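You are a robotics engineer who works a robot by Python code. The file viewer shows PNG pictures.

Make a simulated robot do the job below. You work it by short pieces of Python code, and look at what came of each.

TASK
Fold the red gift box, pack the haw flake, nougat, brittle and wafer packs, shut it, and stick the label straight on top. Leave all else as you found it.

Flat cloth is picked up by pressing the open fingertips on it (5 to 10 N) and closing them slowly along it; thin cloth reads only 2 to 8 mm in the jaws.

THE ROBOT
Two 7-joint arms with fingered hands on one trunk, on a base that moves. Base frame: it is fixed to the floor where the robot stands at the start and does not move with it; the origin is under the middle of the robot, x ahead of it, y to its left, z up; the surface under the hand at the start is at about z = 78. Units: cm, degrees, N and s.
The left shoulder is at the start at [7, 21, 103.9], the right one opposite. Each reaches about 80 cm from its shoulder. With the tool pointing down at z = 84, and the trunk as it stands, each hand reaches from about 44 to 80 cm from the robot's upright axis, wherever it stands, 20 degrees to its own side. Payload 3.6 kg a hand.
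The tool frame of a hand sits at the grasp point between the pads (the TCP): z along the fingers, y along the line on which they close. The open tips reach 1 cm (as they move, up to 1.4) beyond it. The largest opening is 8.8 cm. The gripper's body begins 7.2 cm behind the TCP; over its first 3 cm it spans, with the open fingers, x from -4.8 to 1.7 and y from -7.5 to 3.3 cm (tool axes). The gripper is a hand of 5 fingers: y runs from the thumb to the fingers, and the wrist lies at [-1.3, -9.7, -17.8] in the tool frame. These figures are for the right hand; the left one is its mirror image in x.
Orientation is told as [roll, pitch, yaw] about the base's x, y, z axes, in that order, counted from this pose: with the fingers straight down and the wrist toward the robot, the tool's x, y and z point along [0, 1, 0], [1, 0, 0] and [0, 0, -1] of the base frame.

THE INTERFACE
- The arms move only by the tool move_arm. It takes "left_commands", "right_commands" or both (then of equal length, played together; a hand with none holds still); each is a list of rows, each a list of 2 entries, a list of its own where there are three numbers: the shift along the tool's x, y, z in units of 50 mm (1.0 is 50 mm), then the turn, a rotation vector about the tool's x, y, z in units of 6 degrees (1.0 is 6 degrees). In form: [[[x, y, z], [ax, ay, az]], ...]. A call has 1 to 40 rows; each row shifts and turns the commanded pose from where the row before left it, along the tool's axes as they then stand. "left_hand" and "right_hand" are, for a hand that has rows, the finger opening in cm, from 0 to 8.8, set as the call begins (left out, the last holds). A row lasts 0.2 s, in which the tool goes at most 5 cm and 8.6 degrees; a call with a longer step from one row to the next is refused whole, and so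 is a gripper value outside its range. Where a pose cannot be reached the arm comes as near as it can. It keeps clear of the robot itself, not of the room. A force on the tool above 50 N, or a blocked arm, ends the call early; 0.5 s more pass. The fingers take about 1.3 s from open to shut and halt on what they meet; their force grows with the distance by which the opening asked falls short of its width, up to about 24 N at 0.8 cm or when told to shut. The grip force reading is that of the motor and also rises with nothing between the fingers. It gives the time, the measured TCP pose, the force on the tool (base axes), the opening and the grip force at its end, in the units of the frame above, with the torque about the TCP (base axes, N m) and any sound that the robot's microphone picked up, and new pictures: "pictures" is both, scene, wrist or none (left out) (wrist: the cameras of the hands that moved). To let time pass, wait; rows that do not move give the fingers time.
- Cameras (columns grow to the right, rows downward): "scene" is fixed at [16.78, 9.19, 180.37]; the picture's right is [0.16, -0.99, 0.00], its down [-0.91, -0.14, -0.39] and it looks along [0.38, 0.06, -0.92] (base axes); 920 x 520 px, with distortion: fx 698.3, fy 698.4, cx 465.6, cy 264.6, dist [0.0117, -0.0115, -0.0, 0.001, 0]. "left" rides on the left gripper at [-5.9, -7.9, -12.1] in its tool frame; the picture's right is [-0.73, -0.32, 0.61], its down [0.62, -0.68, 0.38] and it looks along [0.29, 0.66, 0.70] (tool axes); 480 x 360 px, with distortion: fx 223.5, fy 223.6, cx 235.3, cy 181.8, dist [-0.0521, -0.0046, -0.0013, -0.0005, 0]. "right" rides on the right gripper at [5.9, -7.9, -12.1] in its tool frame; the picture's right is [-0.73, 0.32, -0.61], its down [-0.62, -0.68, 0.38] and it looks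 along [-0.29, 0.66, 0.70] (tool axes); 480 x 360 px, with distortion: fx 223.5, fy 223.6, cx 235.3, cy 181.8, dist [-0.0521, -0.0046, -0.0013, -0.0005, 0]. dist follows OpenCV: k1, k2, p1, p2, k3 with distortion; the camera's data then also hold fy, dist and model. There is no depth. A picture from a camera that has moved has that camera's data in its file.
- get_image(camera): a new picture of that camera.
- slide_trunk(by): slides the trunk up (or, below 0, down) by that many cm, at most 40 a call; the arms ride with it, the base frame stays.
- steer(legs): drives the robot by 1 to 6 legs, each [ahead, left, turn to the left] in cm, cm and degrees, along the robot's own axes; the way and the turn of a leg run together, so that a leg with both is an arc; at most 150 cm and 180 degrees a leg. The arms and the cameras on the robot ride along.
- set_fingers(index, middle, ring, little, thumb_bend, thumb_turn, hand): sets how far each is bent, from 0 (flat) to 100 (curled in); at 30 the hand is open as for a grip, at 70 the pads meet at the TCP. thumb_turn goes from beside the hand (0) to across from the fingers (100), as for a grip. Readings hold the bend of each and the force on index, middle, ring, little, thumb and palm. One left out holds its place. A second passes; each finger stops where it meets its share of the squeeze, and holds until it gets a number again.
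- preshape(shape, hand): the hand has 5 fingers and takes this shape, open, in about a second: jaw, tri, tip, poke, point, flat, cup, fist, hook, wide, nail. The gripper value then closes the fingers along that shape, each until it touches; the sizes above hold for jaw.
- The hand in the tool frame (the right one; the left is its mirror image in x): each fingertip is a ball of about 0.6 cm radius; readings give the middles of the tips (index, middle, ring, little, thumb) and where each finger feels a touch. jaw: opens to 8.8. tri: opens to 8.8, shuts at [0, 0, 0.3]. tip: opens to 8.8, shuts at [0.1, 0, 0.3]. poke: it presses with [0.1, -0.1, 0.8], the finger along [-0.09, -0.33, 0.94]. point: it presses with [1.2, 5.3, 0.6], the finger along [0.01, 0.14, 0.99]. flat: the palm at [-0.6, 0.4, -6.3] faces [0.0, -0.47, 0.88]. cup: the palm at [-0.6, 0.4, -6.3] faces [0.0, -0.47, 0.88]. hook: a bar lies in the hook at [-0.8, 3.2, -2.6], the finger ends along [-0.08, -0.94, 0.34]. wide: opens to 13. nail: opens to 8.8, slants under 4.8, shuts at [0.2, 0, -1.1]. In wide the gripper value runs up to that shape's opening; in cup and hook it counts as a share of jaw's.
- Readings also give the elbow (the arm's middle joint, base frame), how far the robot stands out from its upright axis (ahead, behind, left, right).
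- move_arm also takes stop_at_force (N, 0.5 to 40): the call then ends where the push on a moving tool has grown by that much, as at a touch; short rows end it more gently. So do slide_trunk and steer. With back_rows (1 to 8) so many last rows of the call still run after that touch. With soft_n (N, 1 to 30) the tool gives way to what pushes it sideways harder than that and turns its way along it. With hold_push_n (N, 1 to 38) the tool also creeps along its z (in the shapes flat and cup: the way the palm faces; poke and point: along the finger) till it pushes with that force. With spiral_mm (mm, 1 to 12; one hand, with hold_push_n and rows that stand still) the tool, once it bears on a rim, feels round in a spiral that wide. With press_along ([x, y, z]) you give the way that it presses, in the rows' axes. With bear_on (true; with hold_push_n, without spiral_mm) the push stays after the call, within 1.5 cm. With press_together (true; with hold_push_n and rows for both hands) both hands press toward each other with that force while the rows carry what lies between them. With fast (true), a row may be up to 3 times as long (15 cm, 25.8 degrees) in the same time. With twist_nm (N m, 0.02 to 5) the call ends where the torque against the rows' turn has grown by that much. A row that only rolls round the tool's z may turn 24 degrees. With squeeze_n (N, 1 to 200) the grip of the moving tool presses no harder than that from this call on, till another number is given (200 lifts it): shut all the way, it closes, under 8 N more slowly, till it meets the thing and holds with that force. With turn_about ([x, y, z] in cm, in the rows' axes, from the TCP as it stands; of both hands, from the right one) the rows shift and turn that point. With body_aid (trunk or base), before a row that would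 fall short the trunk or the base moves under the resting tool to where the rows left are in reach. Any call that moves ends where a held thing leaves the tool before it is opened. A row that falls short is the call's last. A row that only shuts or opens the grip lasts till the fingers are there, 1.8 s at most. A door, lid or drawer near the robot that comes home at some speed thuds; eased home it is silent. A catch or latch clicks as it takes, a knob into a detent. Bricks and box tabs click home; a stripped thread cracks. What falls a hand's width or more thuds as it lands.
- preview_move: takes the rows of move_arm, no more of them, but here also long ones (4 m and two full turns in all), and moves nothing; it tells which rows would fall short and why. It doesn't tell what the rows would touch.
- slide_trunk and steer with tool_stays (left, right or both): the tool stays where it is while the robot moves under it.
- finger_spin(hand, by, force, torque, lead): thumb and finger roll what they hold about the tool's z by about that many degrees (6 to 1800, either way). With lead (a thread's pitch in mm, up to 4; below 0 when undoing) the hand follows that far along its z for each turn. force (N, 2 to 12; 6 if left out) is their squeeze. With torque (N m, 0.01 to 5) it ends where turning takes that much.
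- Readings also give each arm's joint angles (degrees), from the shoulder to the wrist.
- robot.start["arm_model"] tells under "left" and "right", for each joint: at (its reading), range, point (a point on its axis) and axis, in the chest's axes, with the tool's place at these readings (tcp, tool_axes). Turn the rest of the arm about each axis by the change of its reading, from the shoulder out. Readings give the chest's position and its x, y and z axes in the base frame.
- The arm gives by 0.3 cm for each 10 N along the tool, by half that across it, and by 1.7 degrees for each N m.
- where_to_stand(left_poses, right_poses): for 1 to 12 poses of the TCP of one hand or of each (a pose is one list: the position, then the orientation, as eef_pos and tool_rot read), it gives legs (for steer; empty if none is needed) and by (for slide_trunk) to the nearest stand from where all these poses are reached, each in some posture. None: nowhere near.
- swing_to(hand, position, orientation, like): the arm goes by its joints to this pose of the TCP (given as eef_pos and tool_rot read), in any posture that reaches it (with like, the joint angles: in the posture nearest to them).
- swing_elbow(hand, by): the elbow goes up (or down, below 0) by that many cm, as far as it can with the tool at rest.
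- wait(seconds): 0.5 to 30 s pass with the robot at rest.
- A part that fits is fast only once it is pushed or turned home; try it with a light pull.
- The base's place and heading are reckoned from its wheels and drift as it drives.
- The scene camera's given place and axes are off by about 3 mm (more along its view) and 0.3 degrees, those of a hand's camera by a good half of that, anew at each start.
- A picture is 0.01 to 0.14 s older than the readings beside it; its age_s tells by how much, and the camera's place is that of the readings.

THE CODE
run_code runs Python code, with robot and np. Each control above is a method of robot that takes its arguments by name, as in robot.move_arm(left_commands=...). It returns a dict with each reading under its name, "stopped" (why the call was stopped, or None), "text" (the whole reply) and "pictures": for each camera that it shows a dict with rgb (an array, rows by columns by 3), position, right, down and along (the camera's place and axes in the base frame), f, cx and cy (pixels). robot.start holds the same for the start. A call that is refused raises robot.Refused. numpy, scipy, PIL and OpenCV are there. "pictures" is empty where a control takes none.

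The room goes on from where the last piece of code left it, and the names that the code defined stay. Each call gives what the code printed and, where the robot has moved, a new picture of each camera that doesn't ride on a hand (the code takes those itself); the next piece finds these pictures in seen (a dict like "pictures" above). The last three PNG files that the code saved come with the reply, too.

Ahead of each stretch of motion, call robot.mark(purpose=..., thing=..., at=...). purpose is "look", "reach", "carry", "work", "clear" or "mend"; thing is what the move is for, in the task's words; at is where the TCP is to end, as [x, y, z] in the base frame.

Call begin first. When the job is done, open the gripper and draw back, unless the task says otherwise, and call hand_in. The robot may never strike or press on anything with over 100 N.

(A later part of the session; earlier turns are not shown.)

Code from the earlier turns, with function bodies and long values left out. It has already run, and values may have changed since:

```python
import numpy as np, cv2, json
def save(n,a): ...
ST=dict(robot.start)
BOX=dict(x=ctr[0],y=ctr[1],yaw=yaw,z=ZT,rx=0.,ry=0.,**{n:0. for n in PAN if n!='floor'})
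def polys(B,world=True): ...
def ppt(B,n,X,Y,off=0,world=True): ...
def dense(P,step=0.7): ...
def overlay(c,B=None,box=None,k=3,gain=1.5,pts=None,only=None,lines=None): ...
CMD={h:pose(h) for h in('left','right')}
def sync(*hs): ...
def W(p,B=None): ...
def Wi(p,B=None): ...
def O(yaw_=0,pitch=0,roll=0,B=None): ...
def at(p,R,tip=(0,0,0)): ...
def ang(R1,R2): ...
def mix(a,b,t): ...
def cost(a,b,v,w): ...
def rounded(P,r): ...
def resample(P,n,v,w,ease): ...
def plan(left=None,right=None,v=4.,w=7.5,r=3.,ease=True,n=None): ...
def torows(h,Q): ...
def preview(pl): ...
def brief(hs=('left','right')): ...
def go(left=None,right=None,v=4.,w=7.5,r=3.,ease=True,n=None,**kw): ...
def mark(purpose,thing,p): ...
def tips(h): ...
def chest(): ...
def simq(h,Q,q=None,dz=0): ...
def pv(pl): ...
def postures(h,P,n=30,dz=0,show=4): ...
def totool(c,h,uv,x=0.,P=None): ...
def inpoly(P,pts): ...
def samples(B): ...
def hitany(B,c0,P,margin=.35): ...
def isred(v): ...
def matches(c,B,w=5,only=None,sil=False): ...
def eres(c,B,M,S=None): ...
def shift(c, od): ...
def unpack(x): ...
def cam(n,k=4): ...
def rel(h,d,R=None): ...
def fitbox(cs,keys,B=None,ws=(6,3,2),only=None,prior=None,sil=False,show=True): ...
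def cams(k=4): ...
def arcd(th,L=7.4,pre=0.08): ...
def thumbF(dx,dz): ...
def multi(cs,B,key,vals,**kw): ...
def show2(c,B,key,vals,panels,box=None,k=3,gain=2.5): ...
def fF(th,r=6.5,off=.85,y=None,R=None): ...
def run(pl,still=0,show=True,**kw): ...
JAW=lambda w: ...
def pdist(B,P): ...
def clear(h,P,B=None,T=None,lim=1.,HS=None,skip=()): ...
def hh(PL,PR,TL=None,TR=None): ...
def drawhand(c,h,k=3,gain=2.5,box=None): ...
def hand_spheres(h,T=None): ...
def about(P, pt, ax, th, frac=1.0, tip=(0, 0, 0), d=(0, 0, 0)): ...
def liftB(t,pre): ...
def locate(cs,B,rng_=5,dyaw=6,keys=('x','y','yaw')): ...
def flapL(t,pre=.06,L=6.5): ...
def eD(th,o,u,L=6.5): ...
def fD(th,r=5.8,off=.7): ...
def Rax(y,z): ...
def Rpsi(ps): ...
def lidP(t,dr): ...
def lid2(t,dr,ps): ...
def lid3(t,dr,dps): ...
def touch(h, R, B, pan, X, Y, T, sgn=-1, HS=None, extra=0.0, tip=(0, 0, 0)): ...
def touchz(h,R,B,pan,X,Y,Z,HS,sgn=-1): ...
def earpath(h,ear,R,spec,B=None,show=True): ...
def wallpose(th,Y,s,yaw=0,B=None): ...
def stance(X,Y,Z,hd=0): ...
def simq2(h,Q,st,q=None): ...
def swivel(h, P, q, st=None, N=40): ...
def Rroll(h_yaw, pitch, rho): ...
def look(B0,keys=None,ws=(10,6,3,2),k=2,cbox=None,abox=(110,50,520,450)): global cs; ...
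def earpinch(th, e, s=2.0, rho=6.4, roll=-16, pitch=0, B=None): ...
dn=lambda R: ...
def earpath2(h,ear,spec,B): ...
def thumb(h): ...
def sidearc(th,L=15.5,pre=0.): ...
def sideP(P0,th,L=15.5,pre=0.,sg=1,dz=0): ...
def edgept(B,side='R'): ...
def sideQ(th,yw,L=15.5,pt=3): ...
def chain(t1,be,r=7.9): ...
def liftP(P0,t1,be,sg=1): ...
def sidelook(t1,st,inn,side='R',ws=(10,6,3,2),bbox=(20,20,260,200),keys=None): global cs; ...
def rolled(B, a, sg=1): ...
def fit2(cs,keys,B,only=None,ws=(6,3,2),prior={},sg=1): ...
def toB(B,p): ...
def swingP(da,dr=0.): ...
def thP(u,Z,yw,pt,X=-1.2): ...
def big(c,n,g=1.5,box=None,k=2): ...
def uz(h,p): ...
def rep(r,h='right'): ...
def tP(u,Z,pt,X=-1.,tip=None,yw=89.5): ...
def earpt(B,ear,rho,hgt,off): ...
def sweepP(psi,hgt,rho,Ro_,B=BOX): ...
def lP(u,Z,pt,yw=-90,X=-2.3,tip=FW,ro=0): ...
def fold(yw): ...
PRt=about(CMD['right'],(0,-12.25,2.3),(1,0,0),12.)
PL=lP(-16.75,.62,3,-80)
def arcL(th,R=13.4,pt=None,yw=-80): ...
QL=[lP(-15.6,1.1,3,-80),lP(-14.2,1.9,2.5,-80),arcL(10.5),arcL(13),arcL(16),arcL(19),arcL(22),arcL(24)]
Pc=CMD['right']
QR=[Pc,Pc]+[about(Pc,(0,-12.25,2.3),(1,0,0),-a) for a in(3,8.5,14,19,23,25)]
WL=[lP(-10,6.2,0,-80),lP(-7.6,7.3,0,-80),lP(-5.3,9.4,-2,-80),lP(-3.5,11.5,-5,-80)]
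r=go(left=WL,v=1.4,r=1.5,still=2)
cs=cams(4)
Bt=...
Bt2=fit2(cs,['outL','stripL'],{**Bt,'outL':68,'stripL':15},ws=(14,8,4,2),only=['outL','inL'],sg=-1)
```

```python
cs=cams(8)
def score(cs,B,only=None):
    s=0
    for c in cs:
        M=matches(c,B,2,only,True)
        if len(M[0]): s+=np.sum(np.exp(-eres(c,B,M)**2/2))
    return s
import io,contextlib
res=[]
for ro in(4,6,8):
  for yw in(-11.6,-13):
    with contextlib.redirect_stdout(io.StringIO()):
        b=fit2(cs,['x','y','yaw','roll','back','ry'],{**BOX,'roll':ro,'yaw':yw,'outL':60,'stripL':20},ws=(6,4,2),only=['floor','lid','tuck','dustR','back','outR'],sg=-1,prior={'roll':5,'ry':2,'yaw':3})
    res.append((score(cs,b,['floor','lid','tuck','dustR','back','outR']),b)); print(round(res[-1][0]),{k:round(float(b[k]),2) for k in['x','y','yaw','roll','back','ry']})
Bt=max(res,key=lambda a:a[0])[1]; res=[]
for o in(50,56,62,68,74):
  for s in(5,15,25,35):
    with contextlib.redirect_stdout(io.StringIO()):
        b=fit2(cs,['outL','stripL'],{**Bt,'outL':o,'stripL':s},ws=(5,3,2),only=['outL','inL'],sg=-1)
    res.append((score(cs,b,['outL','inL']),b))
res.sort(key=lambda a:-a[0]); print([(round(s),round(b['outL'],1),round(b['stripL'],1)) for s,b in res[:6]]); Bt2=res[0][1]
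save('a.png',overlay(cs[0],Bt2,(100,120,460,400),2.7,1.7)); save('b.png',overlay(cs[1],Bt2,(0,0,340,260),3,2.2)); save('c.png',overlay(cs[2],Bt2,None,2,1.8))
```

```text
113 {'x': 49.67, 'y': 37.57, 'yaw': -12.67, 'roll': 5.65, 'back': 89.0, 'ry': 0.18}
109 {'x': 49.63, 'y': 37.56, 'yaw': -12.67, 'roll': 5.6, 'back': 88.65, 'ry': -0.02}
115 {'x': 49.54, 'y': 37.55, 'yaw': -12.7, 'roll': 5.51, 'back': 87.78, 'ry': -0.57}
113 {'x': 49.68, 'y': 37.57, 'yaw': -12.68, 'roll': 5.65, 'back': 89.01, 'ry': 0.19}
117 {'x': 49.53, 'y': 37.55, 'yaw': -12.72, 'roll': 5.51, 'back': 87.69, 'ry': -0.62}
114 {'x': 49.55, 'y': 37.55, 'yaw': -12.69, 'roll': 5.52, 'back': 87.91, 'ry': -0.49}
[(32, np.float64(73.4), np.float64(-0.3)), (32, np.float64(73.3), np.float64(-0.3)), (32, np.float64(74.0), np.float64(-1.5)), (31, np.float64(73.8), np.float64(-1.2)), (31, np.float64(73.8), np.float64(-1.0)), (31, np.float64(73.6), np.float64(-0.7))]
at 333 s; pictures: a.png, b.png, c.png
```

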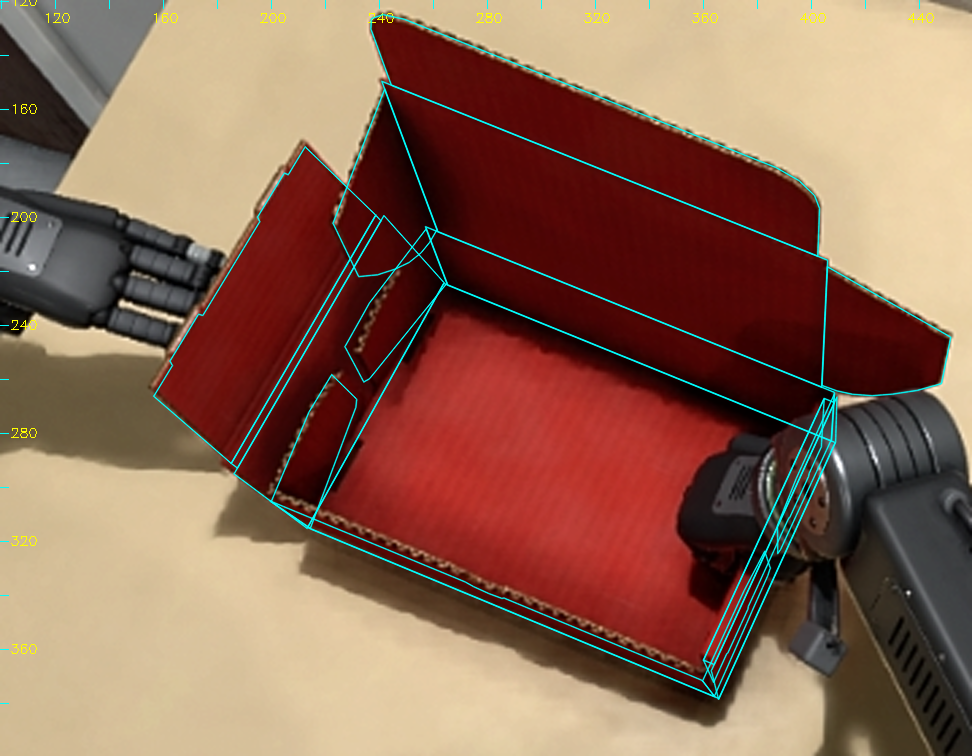

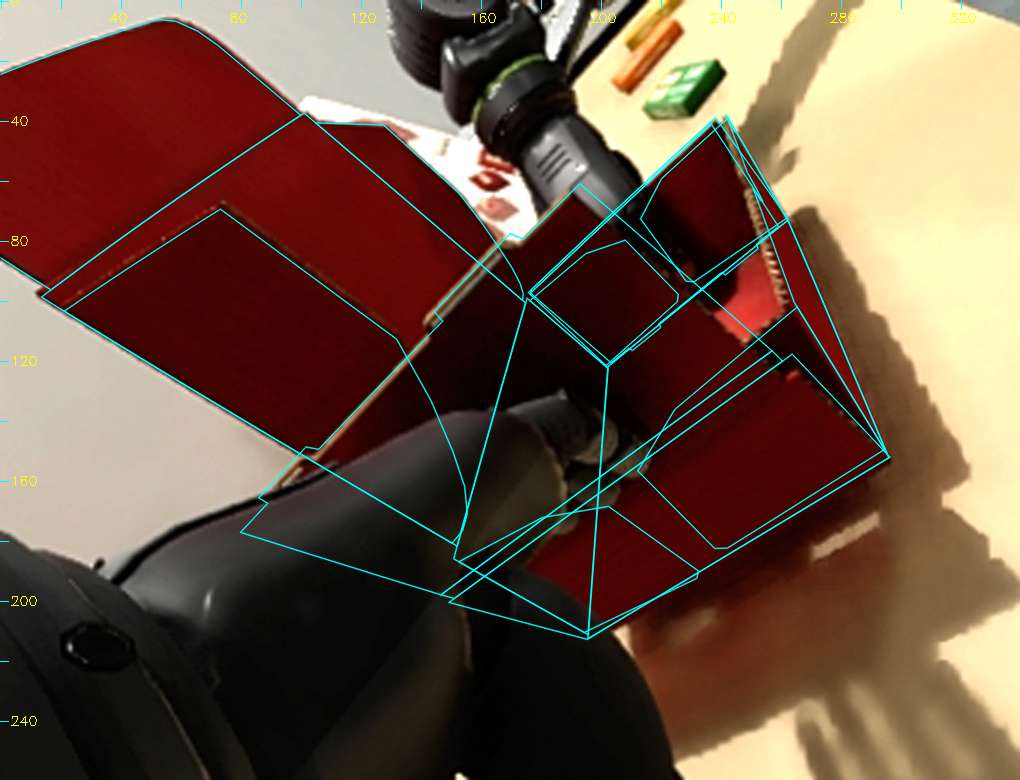

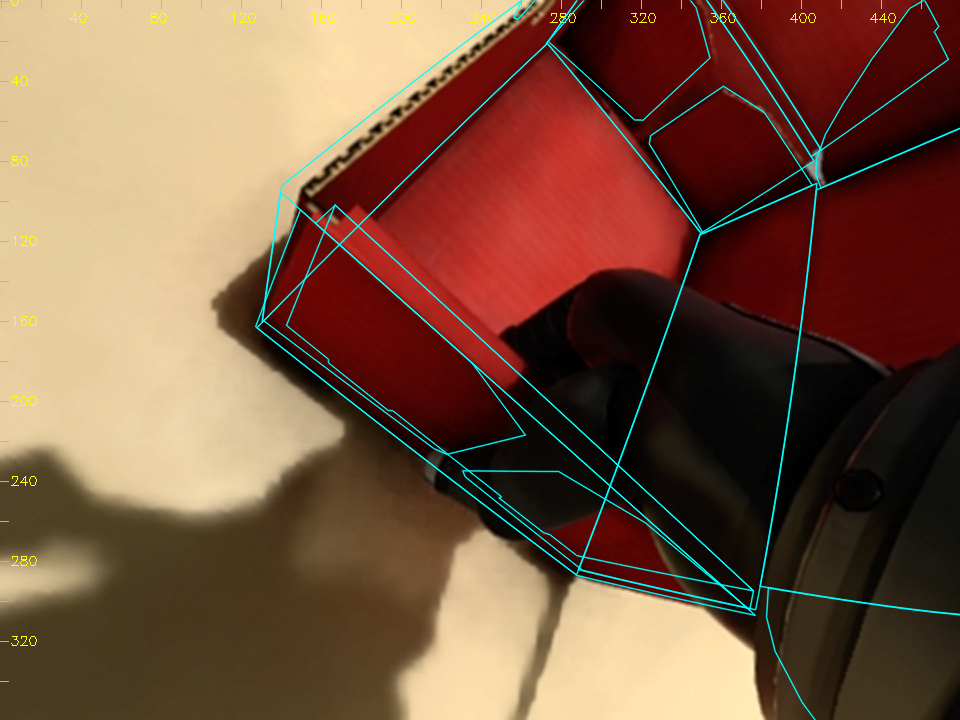

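```python
Pc=CMD['right']
QR=[about(Pc,(0,-12.25,2.3),(1,0,0),-a) for a in np.arange(2,16.1,2)]
mark('work','red gift box: hold the floor down',QR[-1][0])
try: r=run({'right':QR},twist_nm=.55)
except RuntimeError as e: print(e)
rep({'text':ST['text']}); print(ST['right_torque'],ST['left_finger forces'],ST.get('left_touch'))
cs=cams(4)
Bt=fit2(cs,['x','y','yaw','roll','back'],{**BOX,'roll':1.,'outL':70,'yaw':-12.4,'back':88},ws=(12,8,4,2),only=['floor','lid','tuck','dustR','back','outR'],sg=-1,prior={'roll':5})
Bt2=fit2(cs,['outL','stripL'],{**Bt,'outL':72,'stripL':8},ws=(10,6,4,2),only=['outL','inL'],sg=-1)
save('a.png',overlay(cs[0],Bt2,(100,120,460,400),2.7,1.7)); save('b.png',overlay(cs[1],Bt2,(0,0,340,260),3,2.2)); save('c.png',overlay(cs[2],Bt2,None,2,1.8))
```

```text
t 335.2 stopped: stopped in row 7 (right hand): the torque grew by the amount asked; the commanded pose is now the measured one ["right joints allow a turn about the tool's z of: [150.0, -40.0]", 'stops so far: 1, the hardest at 52 N', 'stopped in row 7 (right hand): the torque grew by the amount asked; the commanded pose is now the measured one']
right box [ -0.68 -12.2    1.94] rpy [-0.1 16.9 90.1] err [ 0.2   0.13 -0.56] 7.6 F [-1.9, -0.1, 3.7] w 0.97 ff [12.7, 6.8, 2.3, 0.1, 22.2, 0.0] q [74, 22, -88, 81, 89, -68, -42]
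stopped in row 7 (right hand): the torque grew by the amount asked; the commanded pose is now the measured one
right_contact_force: [-1.9, -0.1, 3.7]
right_grip_width: 0.97
right_gripper_force: 24.1
right_shape: jaw
right_bend: [66.0, 65.0, 67.0, 69.0, 65.0, 100.0]
right_finger forces: [12.7, 6.8, 2.3, 0.1, 22.2, 0.0]
right_fingertips: [[0.62, 1.1, 0.29], [-0.96, 1.15, 0.29], [-2.34, 0.99, 0.02], [-3.58, 0.93, -1.05], [0.11, -0.65, 0.05]]
right_touch: [[0.48, 0.88, 0.39], [-0.88, 0.79, 0.48], [-2.29, 0.68, 0.06], -, [0.14, -0.32, -0.15]]
stopped in row 7 (right hand): the torque grew by the amount asked; the commanded pose is now the measured one
tips(X,u,Z) [[-1.3, 1.27, 1.34], [0.28, 1.32, 1.33], [1.66, 1.25, 1.63], [2.9, 1.5, 2.68], [-0.79, -0.34, 2.08]]
right box [ -0.68 -12.2    1.94] rpy [-0.1 16.9 90.1] err [0. 0. 0.] 0.0 F [-1.9, -0.1, 3.7] w 0.97 ff [12.7, 6.8, 2.3, 0.1, 22.2, 0.0] q [74, 22, -88, 81, 89, -68, -42]
[0.26, -0.03, 0.08] [0.0, 0.7, 0.1, 0.1, 0.1, 0.0] [None, [0.73, 8.08, -2.58], None, None, None]
{'x': 49.66, 'y': 37.7, 'yaw': -12.66, 'roll': -0.42, 'back': 88.15} [(71, 0.25), (68, 0.65), (23, 0.36)]
{'outL': 76.44, 'stripL': 10.24} [(27, 0.27), (0, 0), (1, 0.52)]
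at 335 s; pictures: scene, a.png, b.png, c.png
```

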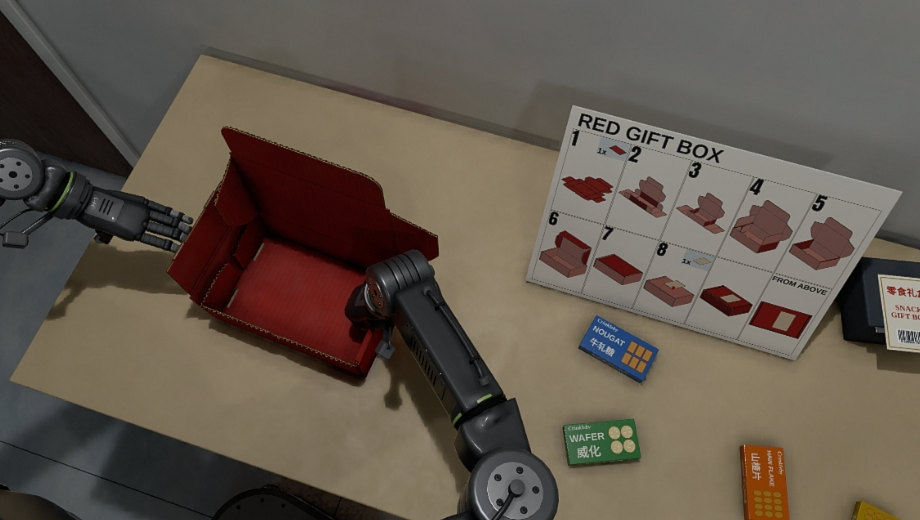

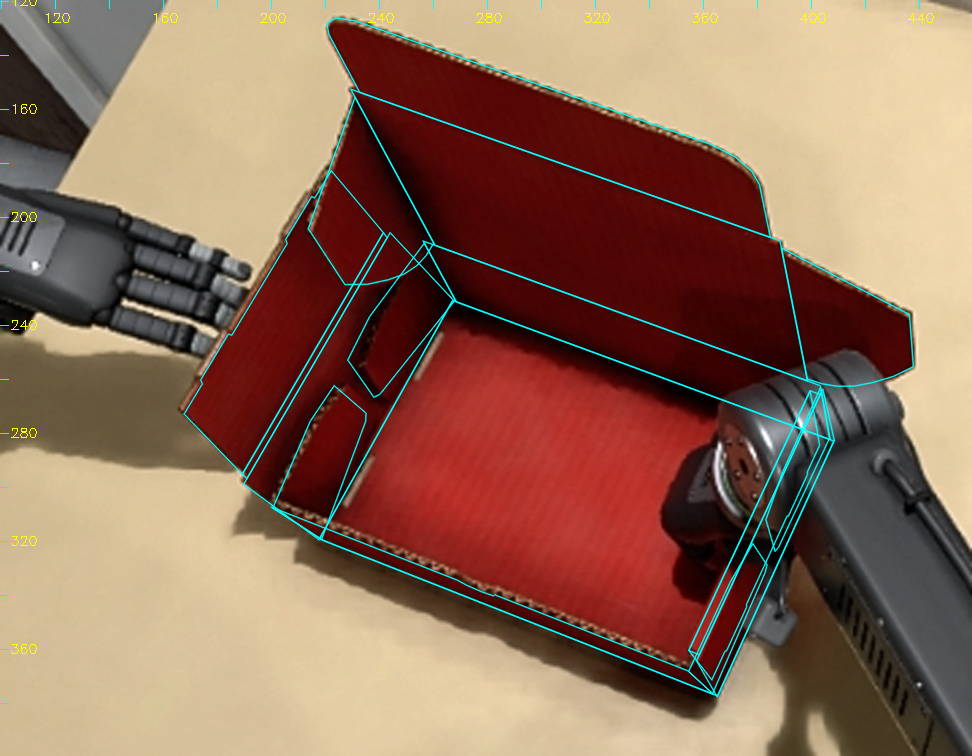

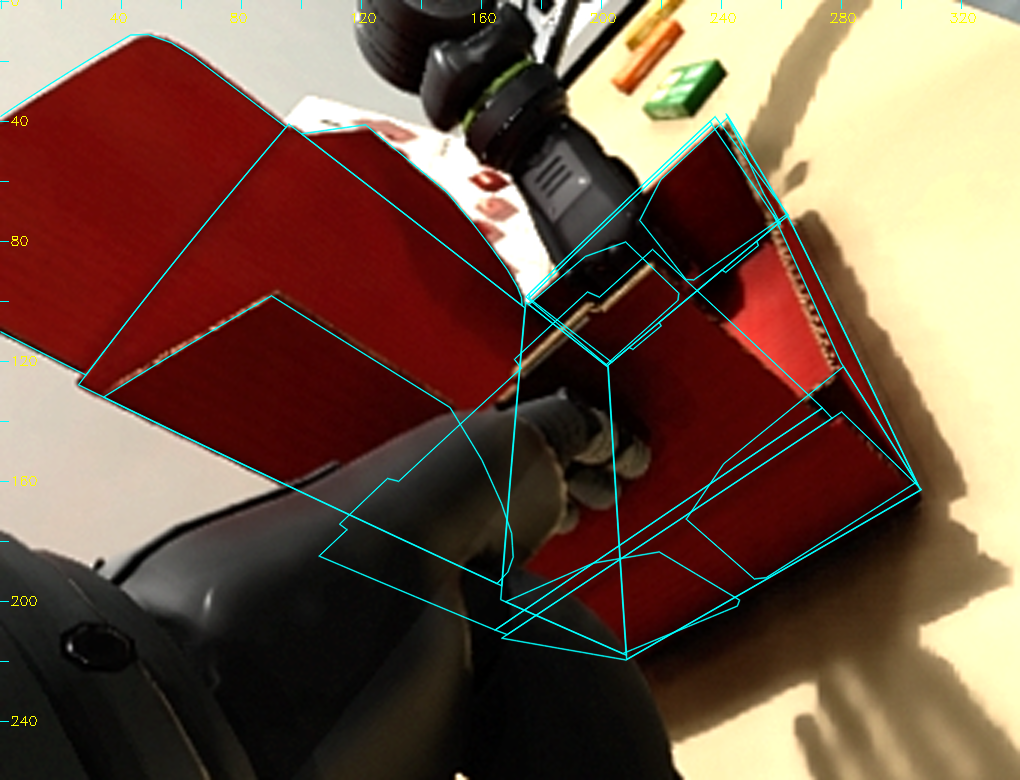

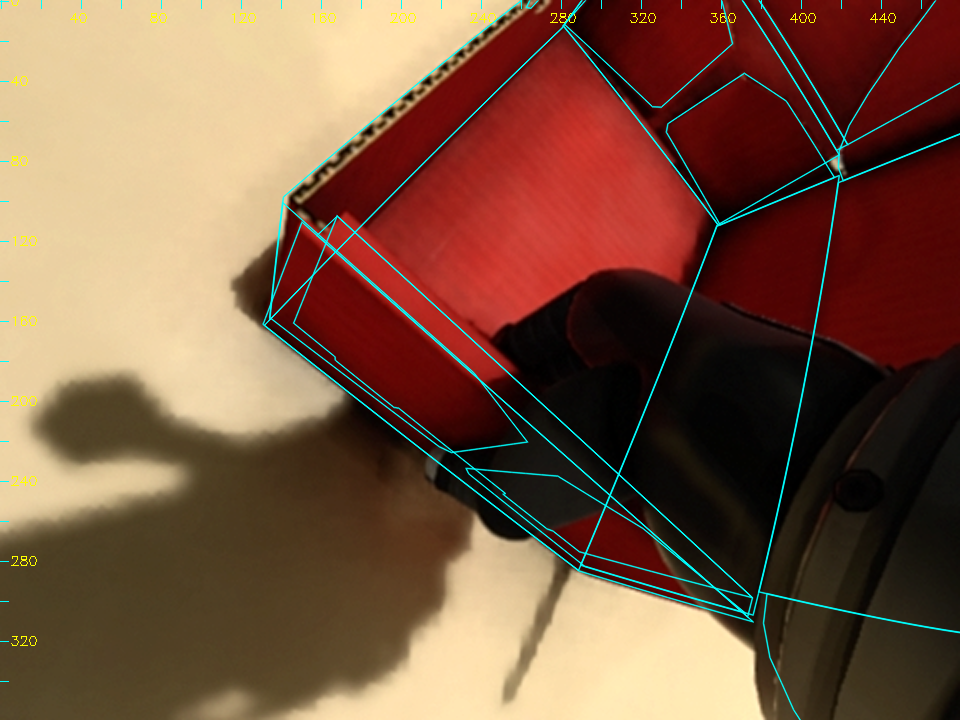

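```python
BOX.update(x=49.62,y=37.66,yaw=-12.6,back=88.,earBL=88,earFL=88)
sync('right'); Pc=about(CMD['right'],(0,-12.25,2.0),(1,0,0),-1.5)
mark('work','red gift box: hold the floor down',Pc[0])
r=run({'right':[Pc]*4},hold_push_n=16,bear_on=True,press_along=dn(Pc[1])); print(ST['right_torque'],ST.get('right_touch'))
FJ=np.array([0,3.85,.35])
P1=lP(-.7,12.7,-14,-82,X=-2.6,tip=FJ)
mark('work','red gift box: left side wall',P1[0])
r=go(left=[P1],n=7,still=2,left_hand=6.5,squeeze_n=22); rep(r,'left'); print(ST['right_torque'])
cs=cams(4)
Bt=fit2(cs,['x','y','yaw','roll','back'],{**BOX,'outL':88},ws=(6,4,2),only=['floor','lid','tuck','dustR','back','outR'],sg=-1,prior={'roll':5})
Bt2=fit2(cs,['outL','stripL'],{**Bt,'outL':86,'stripL':12},ws=(10,6,4,2),only=['outL','inL'],sg=-1)
save('a.png',overlay(cs[0],Bt2,(100,120,460,400),2.7,1.7)); save('b.png',overlay(cs[1],Bt2,(40,0,380,260),3,2.2)); save('c.png',overlay(cs[2],Bt2,(240,0,480,180),4,1.8))
```

```text
t 336.2 stopped: None ["right joints allow a turn about the tool's z of: [140.0, -40.0]", 'stops so far: 1, the hardest at 52 N']
right box [ -0.66 -12.2    1.9 ] rpy [-0.3 17.9 91. ] err [ 0.    0.02 -0.04] 0.5 F [-2.7, -3.8, 16.4] w 0.98 ff [13.4, 7.7, 2.2, 0.0, 31.4, 0.1] q [74, 21, -88, 80, 88, -69, -42]
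[0.69, -0.06, 0.12] [[0.64, 0.75, 0.36], [-0.84, 0.76, 0.45], [-2.29, 0.57, 0.02], None, [0.08, -0.39, -0.18]]
t 338.6 stopped: None ["left joints allow a turn about the tool's z of: [40.0, -100.0]", 'stops so far: 1, the hardest at 52 N']
left box [-3.08 16.98 12.13] rpy [ -0.2 -13.8 -81.9] err [ 0.05 -0.02  0.02] 0.3 F [1.9, 3.9, -1.1] w 6.52 ff [0.1, 3.6, 0.0, 0.1, 0.0, 0.0] q [50, 77, -57, 107, 124, -56, -62]
left_contact_force: [1.9, 3.9, -1.1]
left_mean force: [0.45, 2.81, -0.63]
left_grip_width: 6.52
left_gripper_force: 0.1
left_shape: wide
left_bend: [40.0, 42.0, 40.0, 40.0, 40.0, 98.0]
left_finger forces: [0.1, 3.6, 0.0, 0.1, 0.0, 0.0]
left_fingertips: [[-0.54, 3.89, 0.27], [0.88, 3.57, 0.4], [2.31, 3.89, 0.04], [3.58, 3.96, -1.23], [0.04, -3.89, 0.3]]
left_touch: [-, [0.89, 5.08, -0.49], -, -, -]
tips(X,u,Z) [[-3.07, -0.6, 12.79], [-1.71, -1.07, 12.59], [-0.26, -1.05, 13.01], [0.97, -1.46, 14.25], [-3.56, -8.15, 10.91]]
left box [-3.08 16.98 12.13] rpy [ -0.2 -13.8 -81.9] err [ 0.05 -0.02  0.02] 0.3 F [1.9, 3.9, -1.1] w 6.52 ff [0.1, 3.6, 0.0, 0.1, 0.0, 0.0] q [50, 77, -57, 107, 124, -56, -62]
[0.7, -0.07, 0.08]
{'x': 49.88, 'y': 37.57, 'yaw': -12.77, 'roll': -0.29, 'back': 89.22} [(73, 0.48), (64, 0.37), (23, 0.25)]
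{'outL': 84.14, 'stripL': 19.37} [(17, 0.33), (0, 0), (0, 0)]
at 339 s; pictures: scene, a.png, b.png, c.png
```

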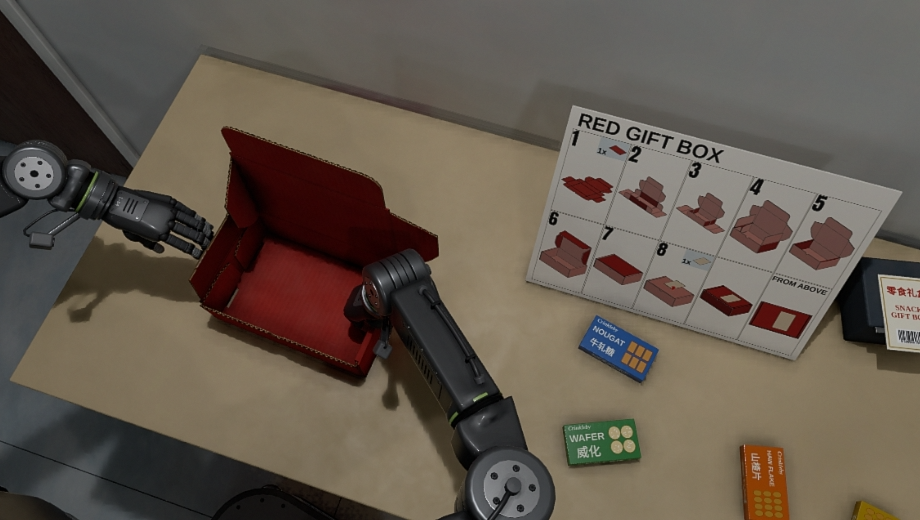

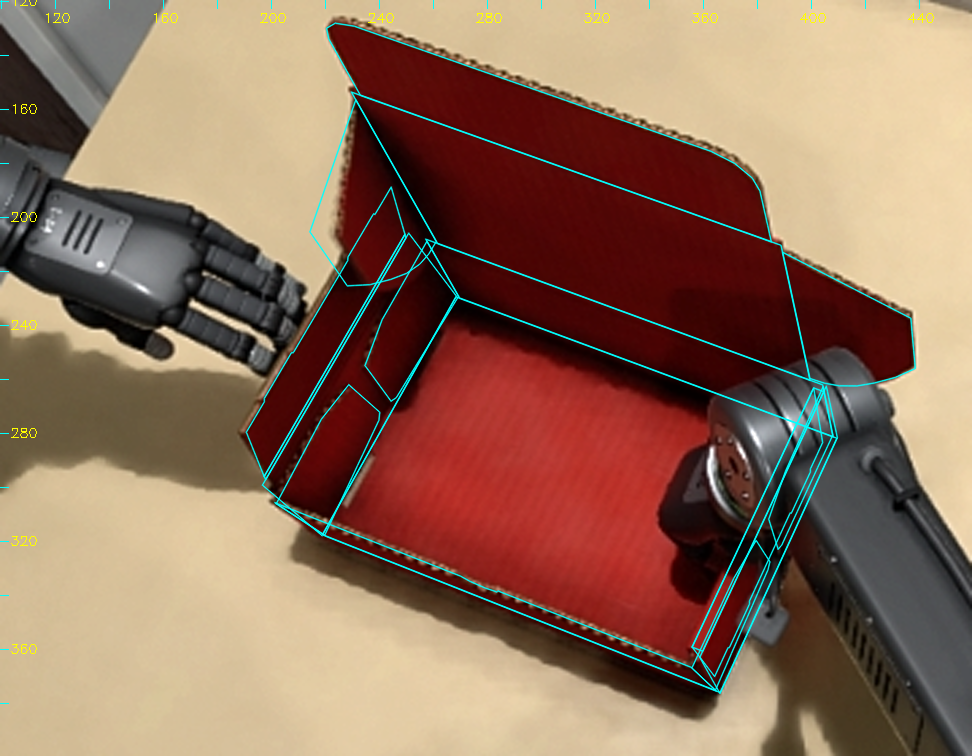

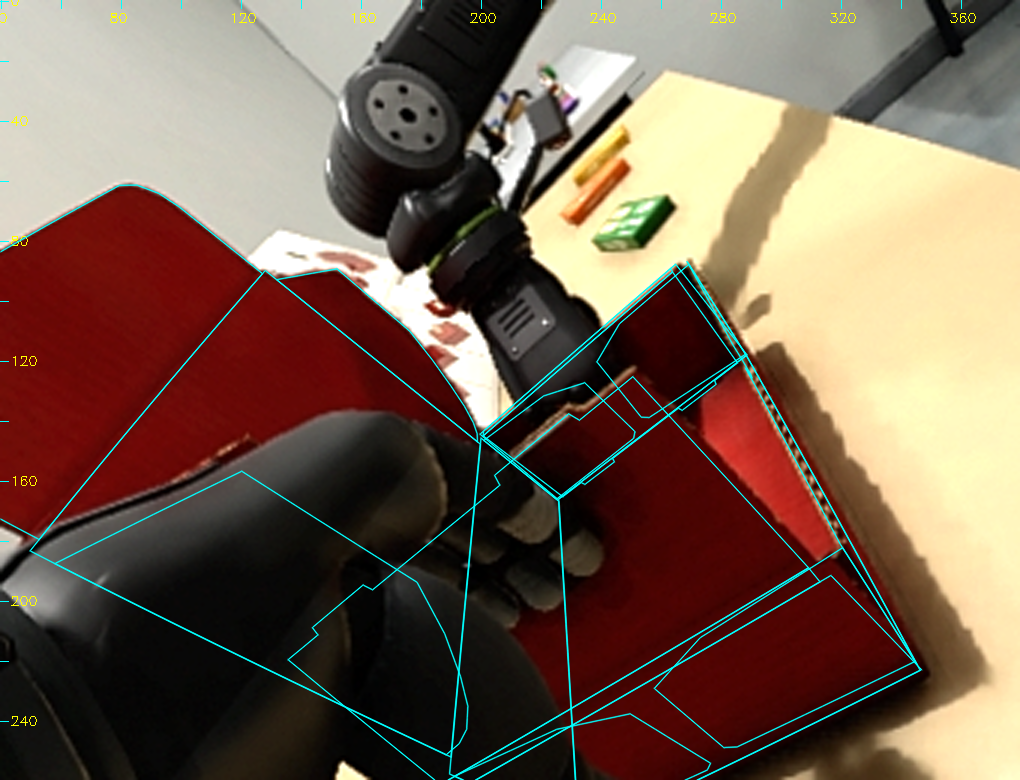

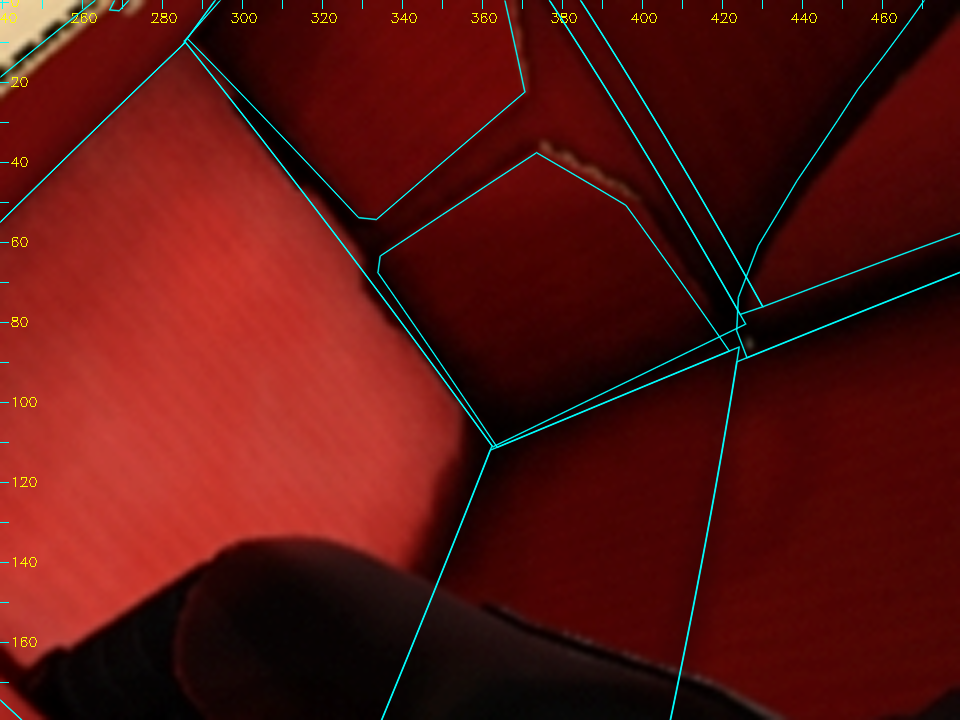

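```python
WL=[lP(u,Z,-14,yw,X=-2.6,tip=FJ) for u,Z,yw in[(1.5,12.5,-83),(3.7,11.9,-84),(5.0,10.5,-85),(5.65,8.6,-86)]]
mark('work','red gift box: left inner wall',WL[-1][0])
try: r=go(left=WL,v=.9,r=1.,still=2,stop_at_force=14)
except RuntimeError as e: print(e)
rep({'text':ST['text']},'left'); print(ST['right_torque'])
cs=cams(4)
Bt=fit2(cs,['x','y','yaw','roll','back'],{**BOX,'outL':88,'stripL':90},ws=(6,4,2),only=['floor','lid','tuck','dustR','back','outR'],sg=-1,prior={'roll':5})
save('a.png',overlay(cs[0],Bt,(100,120,460,400),2.7,1.7)); save('b.png',overlay(cs[1],Bt,None,2,1.8)); big(cs[2],'c.png',2,(240,0,480,180),4)
```

```text
t 343.3 stopped: None ["left joints allow a turn about the tool's z of: [120.0, -100.0]", 'stops so far: 1, the hardest at 52 N']
left box [-2.91 10.68  8.06] rpy [ -0.1 -13.8 -85.8] err [-0.04  0.03  0.05] 0.3 F [0.6, 0.8, 1.6] w 6.53 ff [0.0, 1.7, 0.0, 0.0, 0.0, 0.0] q [49, 66, -60, 106, 115, -53, -58]
left_contact_force: [0.6, 0.8, 1.6]
left_mean force: [0.63, 0.59, 1.73]
left_grip_width: 6.53
left_gripper_force: 0.0
left_shape: wide
left_bend: [40.0, 41.0, 40.0, 40.0, 40.0, 98.0]
left_finger forces: [0.0, 1.7, 0.0, 0.0, 0.0, 0.0]
left_fingertips: [[-0.54, 3.89, 0.27], [0.91, 3.89, 0.34], [2.31, 3.89, 0.04], [3.58, 3.96, -1.23], [0.04, -3.89, 0.3]]
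left_touch: [-, [0.69, 3.85, 1.04], -, -, -]
tips(X,u,Z) [[-3.17, 5.69, 8.72], [-1.72, 5.6, 8.65], [-0.33, 5.43, 8.94], [0.92, 5.1, 10.19], [-3.14, -1.88, 6.84]]
left box [-2.91 10.68  8.06] rpy [ -0.1 -13.8 -85.8] err [-0.04  0.03  0.05] 0.3 F [0.6, 0.8, 1.6] w 6.53 ff [0.0, 1.7, 0.0, 0.0, 0.0, 0.0] q [49, 66, -60, 106, 115, -53, -58]
[0.69, -0.02, 0.17]
{'x': 50.0, 'y': 37.55, 'yaw': -12.69, 'roll': -0.16, 'back': 88.88} [(74, 0.39), (44, 0.45), (23, 0.38)]
at 343 s; pictures: scene, a.png, b.png, c.png
```

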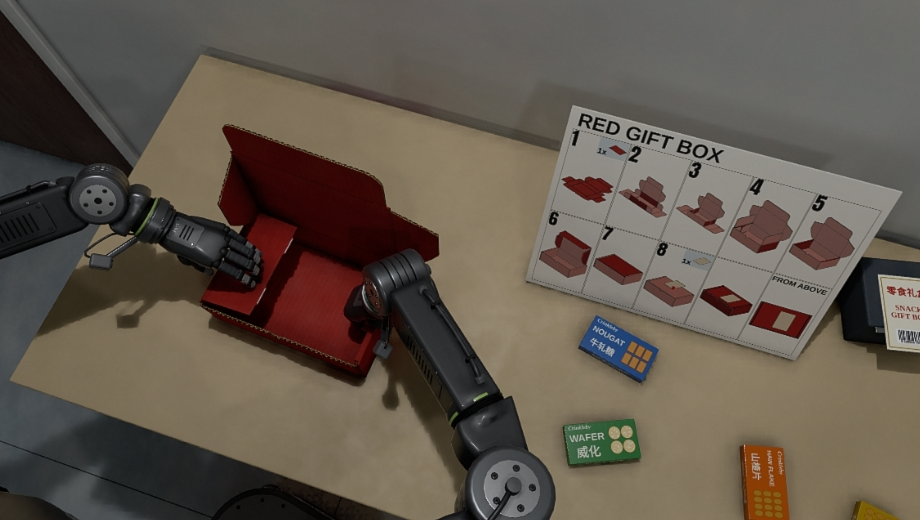

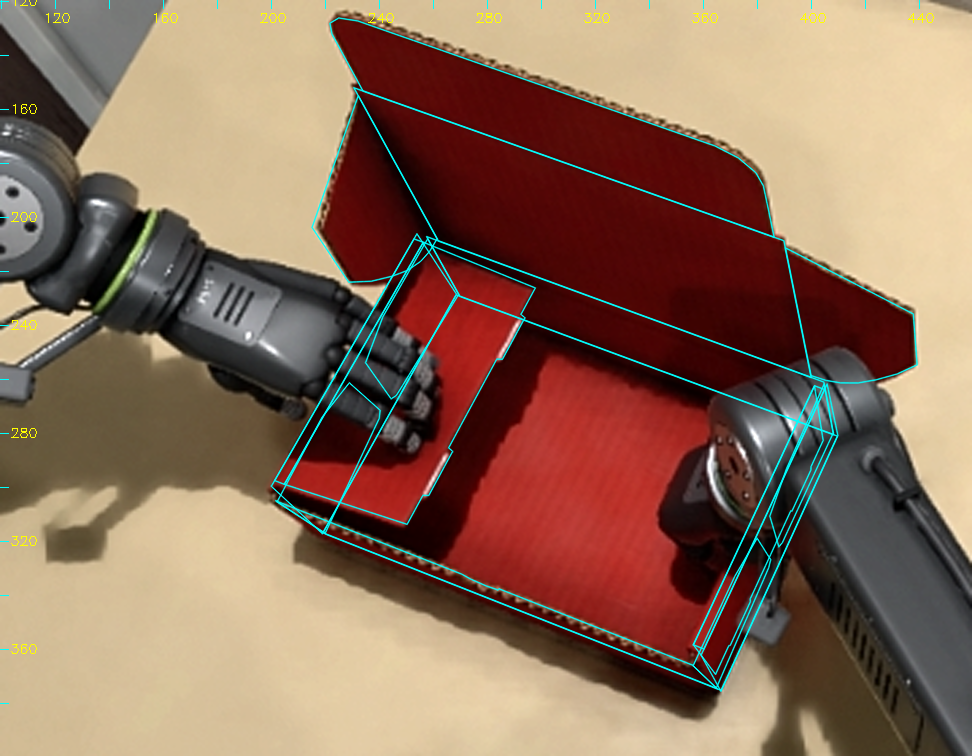

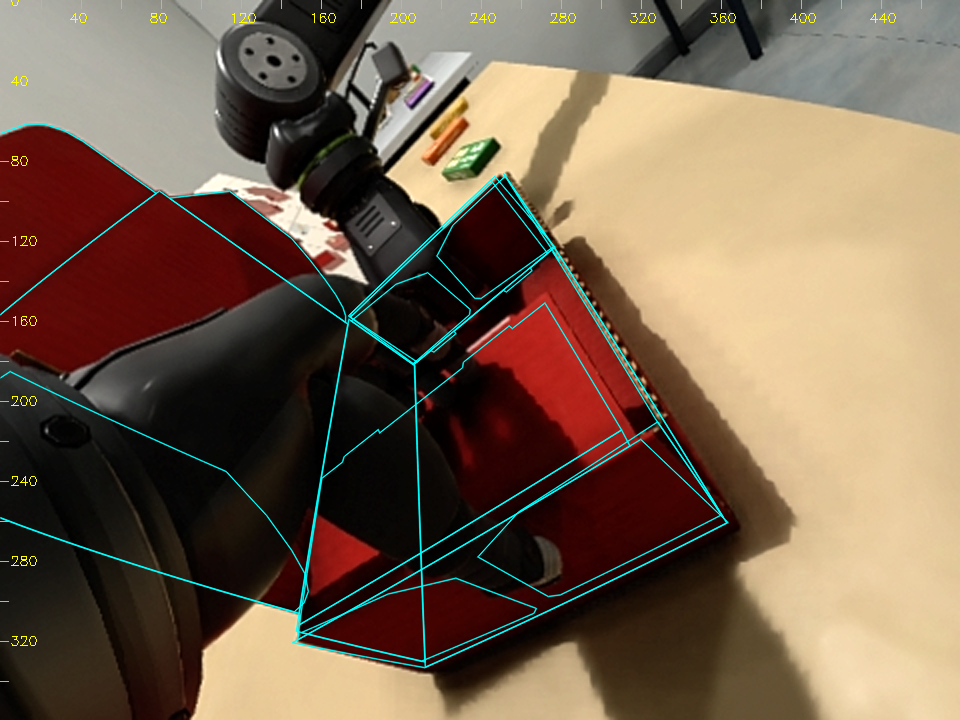

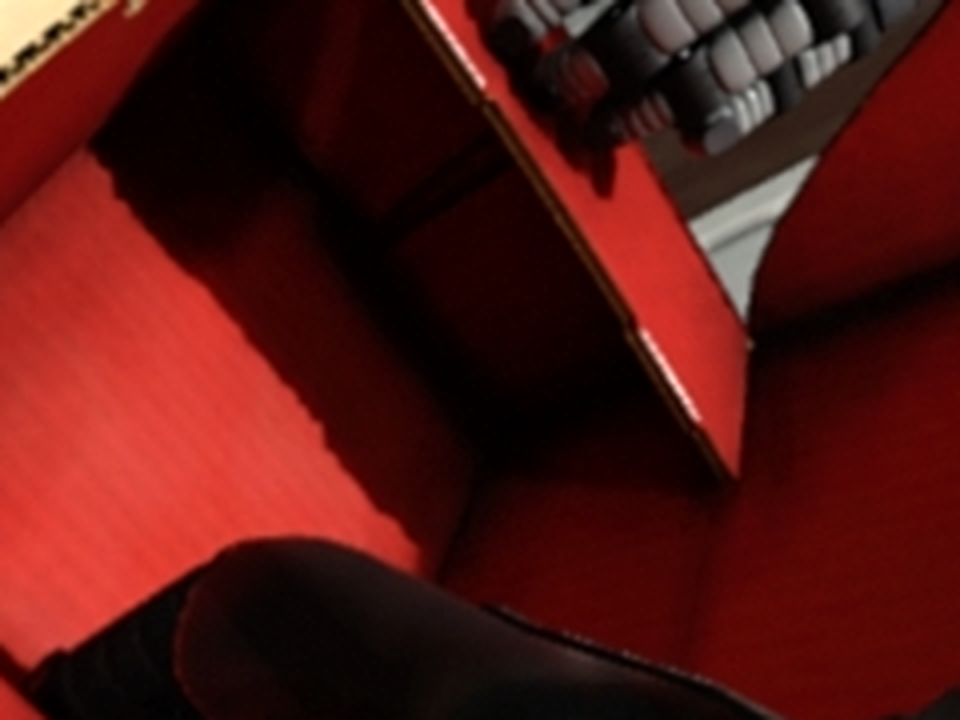

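```python
BOX.update(x=49.85,y=37.6,yaw=-12.7,back=88.5)
tp=np.array([0,-3.0,.3])
WL=[lP(u,Z,pt,yw,X=-2.6,tip=tp) for u,Z,pt,yw in[(-.92,6.7,-11.5,-87),(-.85,5.6,-6,-88.5),(-.82,4.2,0,-89.5)]]
mark('work','red gift box: left inner wall',WL[-1][0])
ok=True
try: r=go(left=WL,v=1.,w=3.5,r=1.,stop_at_force=8,left_hand=4.7,squeeze_n=8); ok=not r['stopped']
except RuntimeError as e: print(e); ok=False
rep({'text':ST['text']},'left')
if ok and sum(ST['left_finger forces'][:4])>.8:
    P1=lP(1.15,3.3,0,-89.7,X=-2.6,tip=(0,0,0)); P2=lP(.3,2.4,0,-89.7,X=-2.6,tip=(0,0,0))
    mark('work','red gift box: left inner wall tabs',P2[0])
    try: r=go(left=[P1,P2],n=4,ease=False,r=.8,still=7,left_hand=0,squeeze_n=24)
    except RuntimeError as e: print(e)
    rep({'text':ST['text']},'left'); brief(('right',))
cs=cams(4); big(cs[0],'a.png',1.8,(170,200,420,390),4); big(cs[1],'b.png',1.6); big(cs[2],'c.png',2,(240,0,480,180),4)
```

```text
t 345.7 stopped: None ["left joints allow a turn about the tool's z of: [90.0, -90.0]", 'stops so far: 1, the hardest at 52 N']
left box [-2.67 10.34  4.74] rpy [ -0.3  -0.2 -89.3] err [-0.09  0.04  0.24] 0.4 F [-0.2, 1.2, 3.3] w 4.79 ff [1.1, 0.0, 1.6, 0.0, 2.1, 0.0] q [57, 60, -68, 103, 100, -60, -50]
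left_contact_force: [-0.2, 1.2, 3.3]
left_grip_width: 4.79
left_gripper_force: 3.1
left_shape: wide
left_bend: [51.0, 48.0, 54.0, 55.0, 47.0, 100.0]
left_finger forces: [1.1, 0.0, 1.6, 0.0, 2.1, 0.0]
left_fingertips: [[-0.5, 2.7, 0.29], [0.92, 2.95, 0.38], [2.28, 2.46, -0.04], [3.6, 2.5, -1.02], [-0.01, -3.31, 0.23]]
left_touch: [[-0.49, 2.42, 0.8], -, [2.5, 2.28, 0.6], -, [-0.02, -2.8, 0.32]]
tips(X,u,Z) [[-3.14, 4.87, 4.46], [-1.71, 5.1, 4.36], [-0.36, 4.6, 4.77], [0.97, 4.62, 5.75], [-2.72, -1.15, 4.5]]
left box [-2.67 10.34  4.74] rpy [ -0.3  -0.2 -89.3] err [-0.09  0.04  0.24] 0.4 F [-0.2, 1.2, 3.3] w 4.79 ff [1.1, 0.0, 1.6, 0.0, 2.1, 0.0] q [57, 60, -68, 103, 100, -60, -50]
t 348.1 stopped: None ["left joints allow a turn about the tool's z of: [100.0, -90.0]", 'stops so far: 1, the hardest at 52 N']
left box [-2.65 12.03  3.52] rpy [  0.2  -0.3 -89.6] err [-0.09 -0.15  1.12] 0.4 F [1.4, 0.4, 24.5] w 2.45 ff [16.8, 3.3, 2.3, 0.1, 18.4, 0.0] q [54, 61, -67, 101, 102, -60, -55]
left_contact_force: [1.4, 0.4, 24.5]
left_mean force: [0.43, 0.61, 24.4]
left_grip_width: 2.45
left_gripper_force: 23.6
left_shape: wide
left_bend: [63.0, 62.0, 61.0, 61.0, 60.0, 100.0]
left_finger forces: [16.8, 3.3, 2.3, 0.1, 18.4, 0.0]
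left_fingertips: [[-0.41, 1.6, 0.27], [0.87, 1.78, 0.06], [2.28, 1.56, -0.04], [3.6, 1.8, -1.0], [-0.02, -1.39, -0.02]]
left_touch: [[-0.4, 1.23, 0.34], [0.86, 1.29, 0.27], [2.29, 1.21, 0.11], -, [0.08, -1.0, 0.0]]
tips(X,u,Z) [[-3.05, 2.07, 3.25], [-1.77, 2.24, 3.47], [-0.36, 2.01, 3.57], [0.96, 2.24, 4.54], [-2.68, -0.92, 3.53]]
left box [-2.65 12.03  3.52] rpy [  0.2  -0.3 -89.6] err [-0.09 -0.15  1.12] 0.4 F [1.4, 0.4, 24.5] w 2.45 ff [16.8, 3.3, 2.3, 0.1, 18.4, 0.0] q [54, 61, -67, 101, 102, -60, -55]
right box [ -0.97 -12.19   1.9 ] rpy [-0.6 17.6 90.9] err [-0.09  0.04 -0.04] 0.9 F [1.6, 0.1, 16.5] w 0.93 ff [17.0, 7.6, 1.2, 0.0, 31.4, 0.0] q [74, 21, -88, 80, 88, -68, -42]
at 348 s; pictures: scene, a.png, b.png, c.png
```

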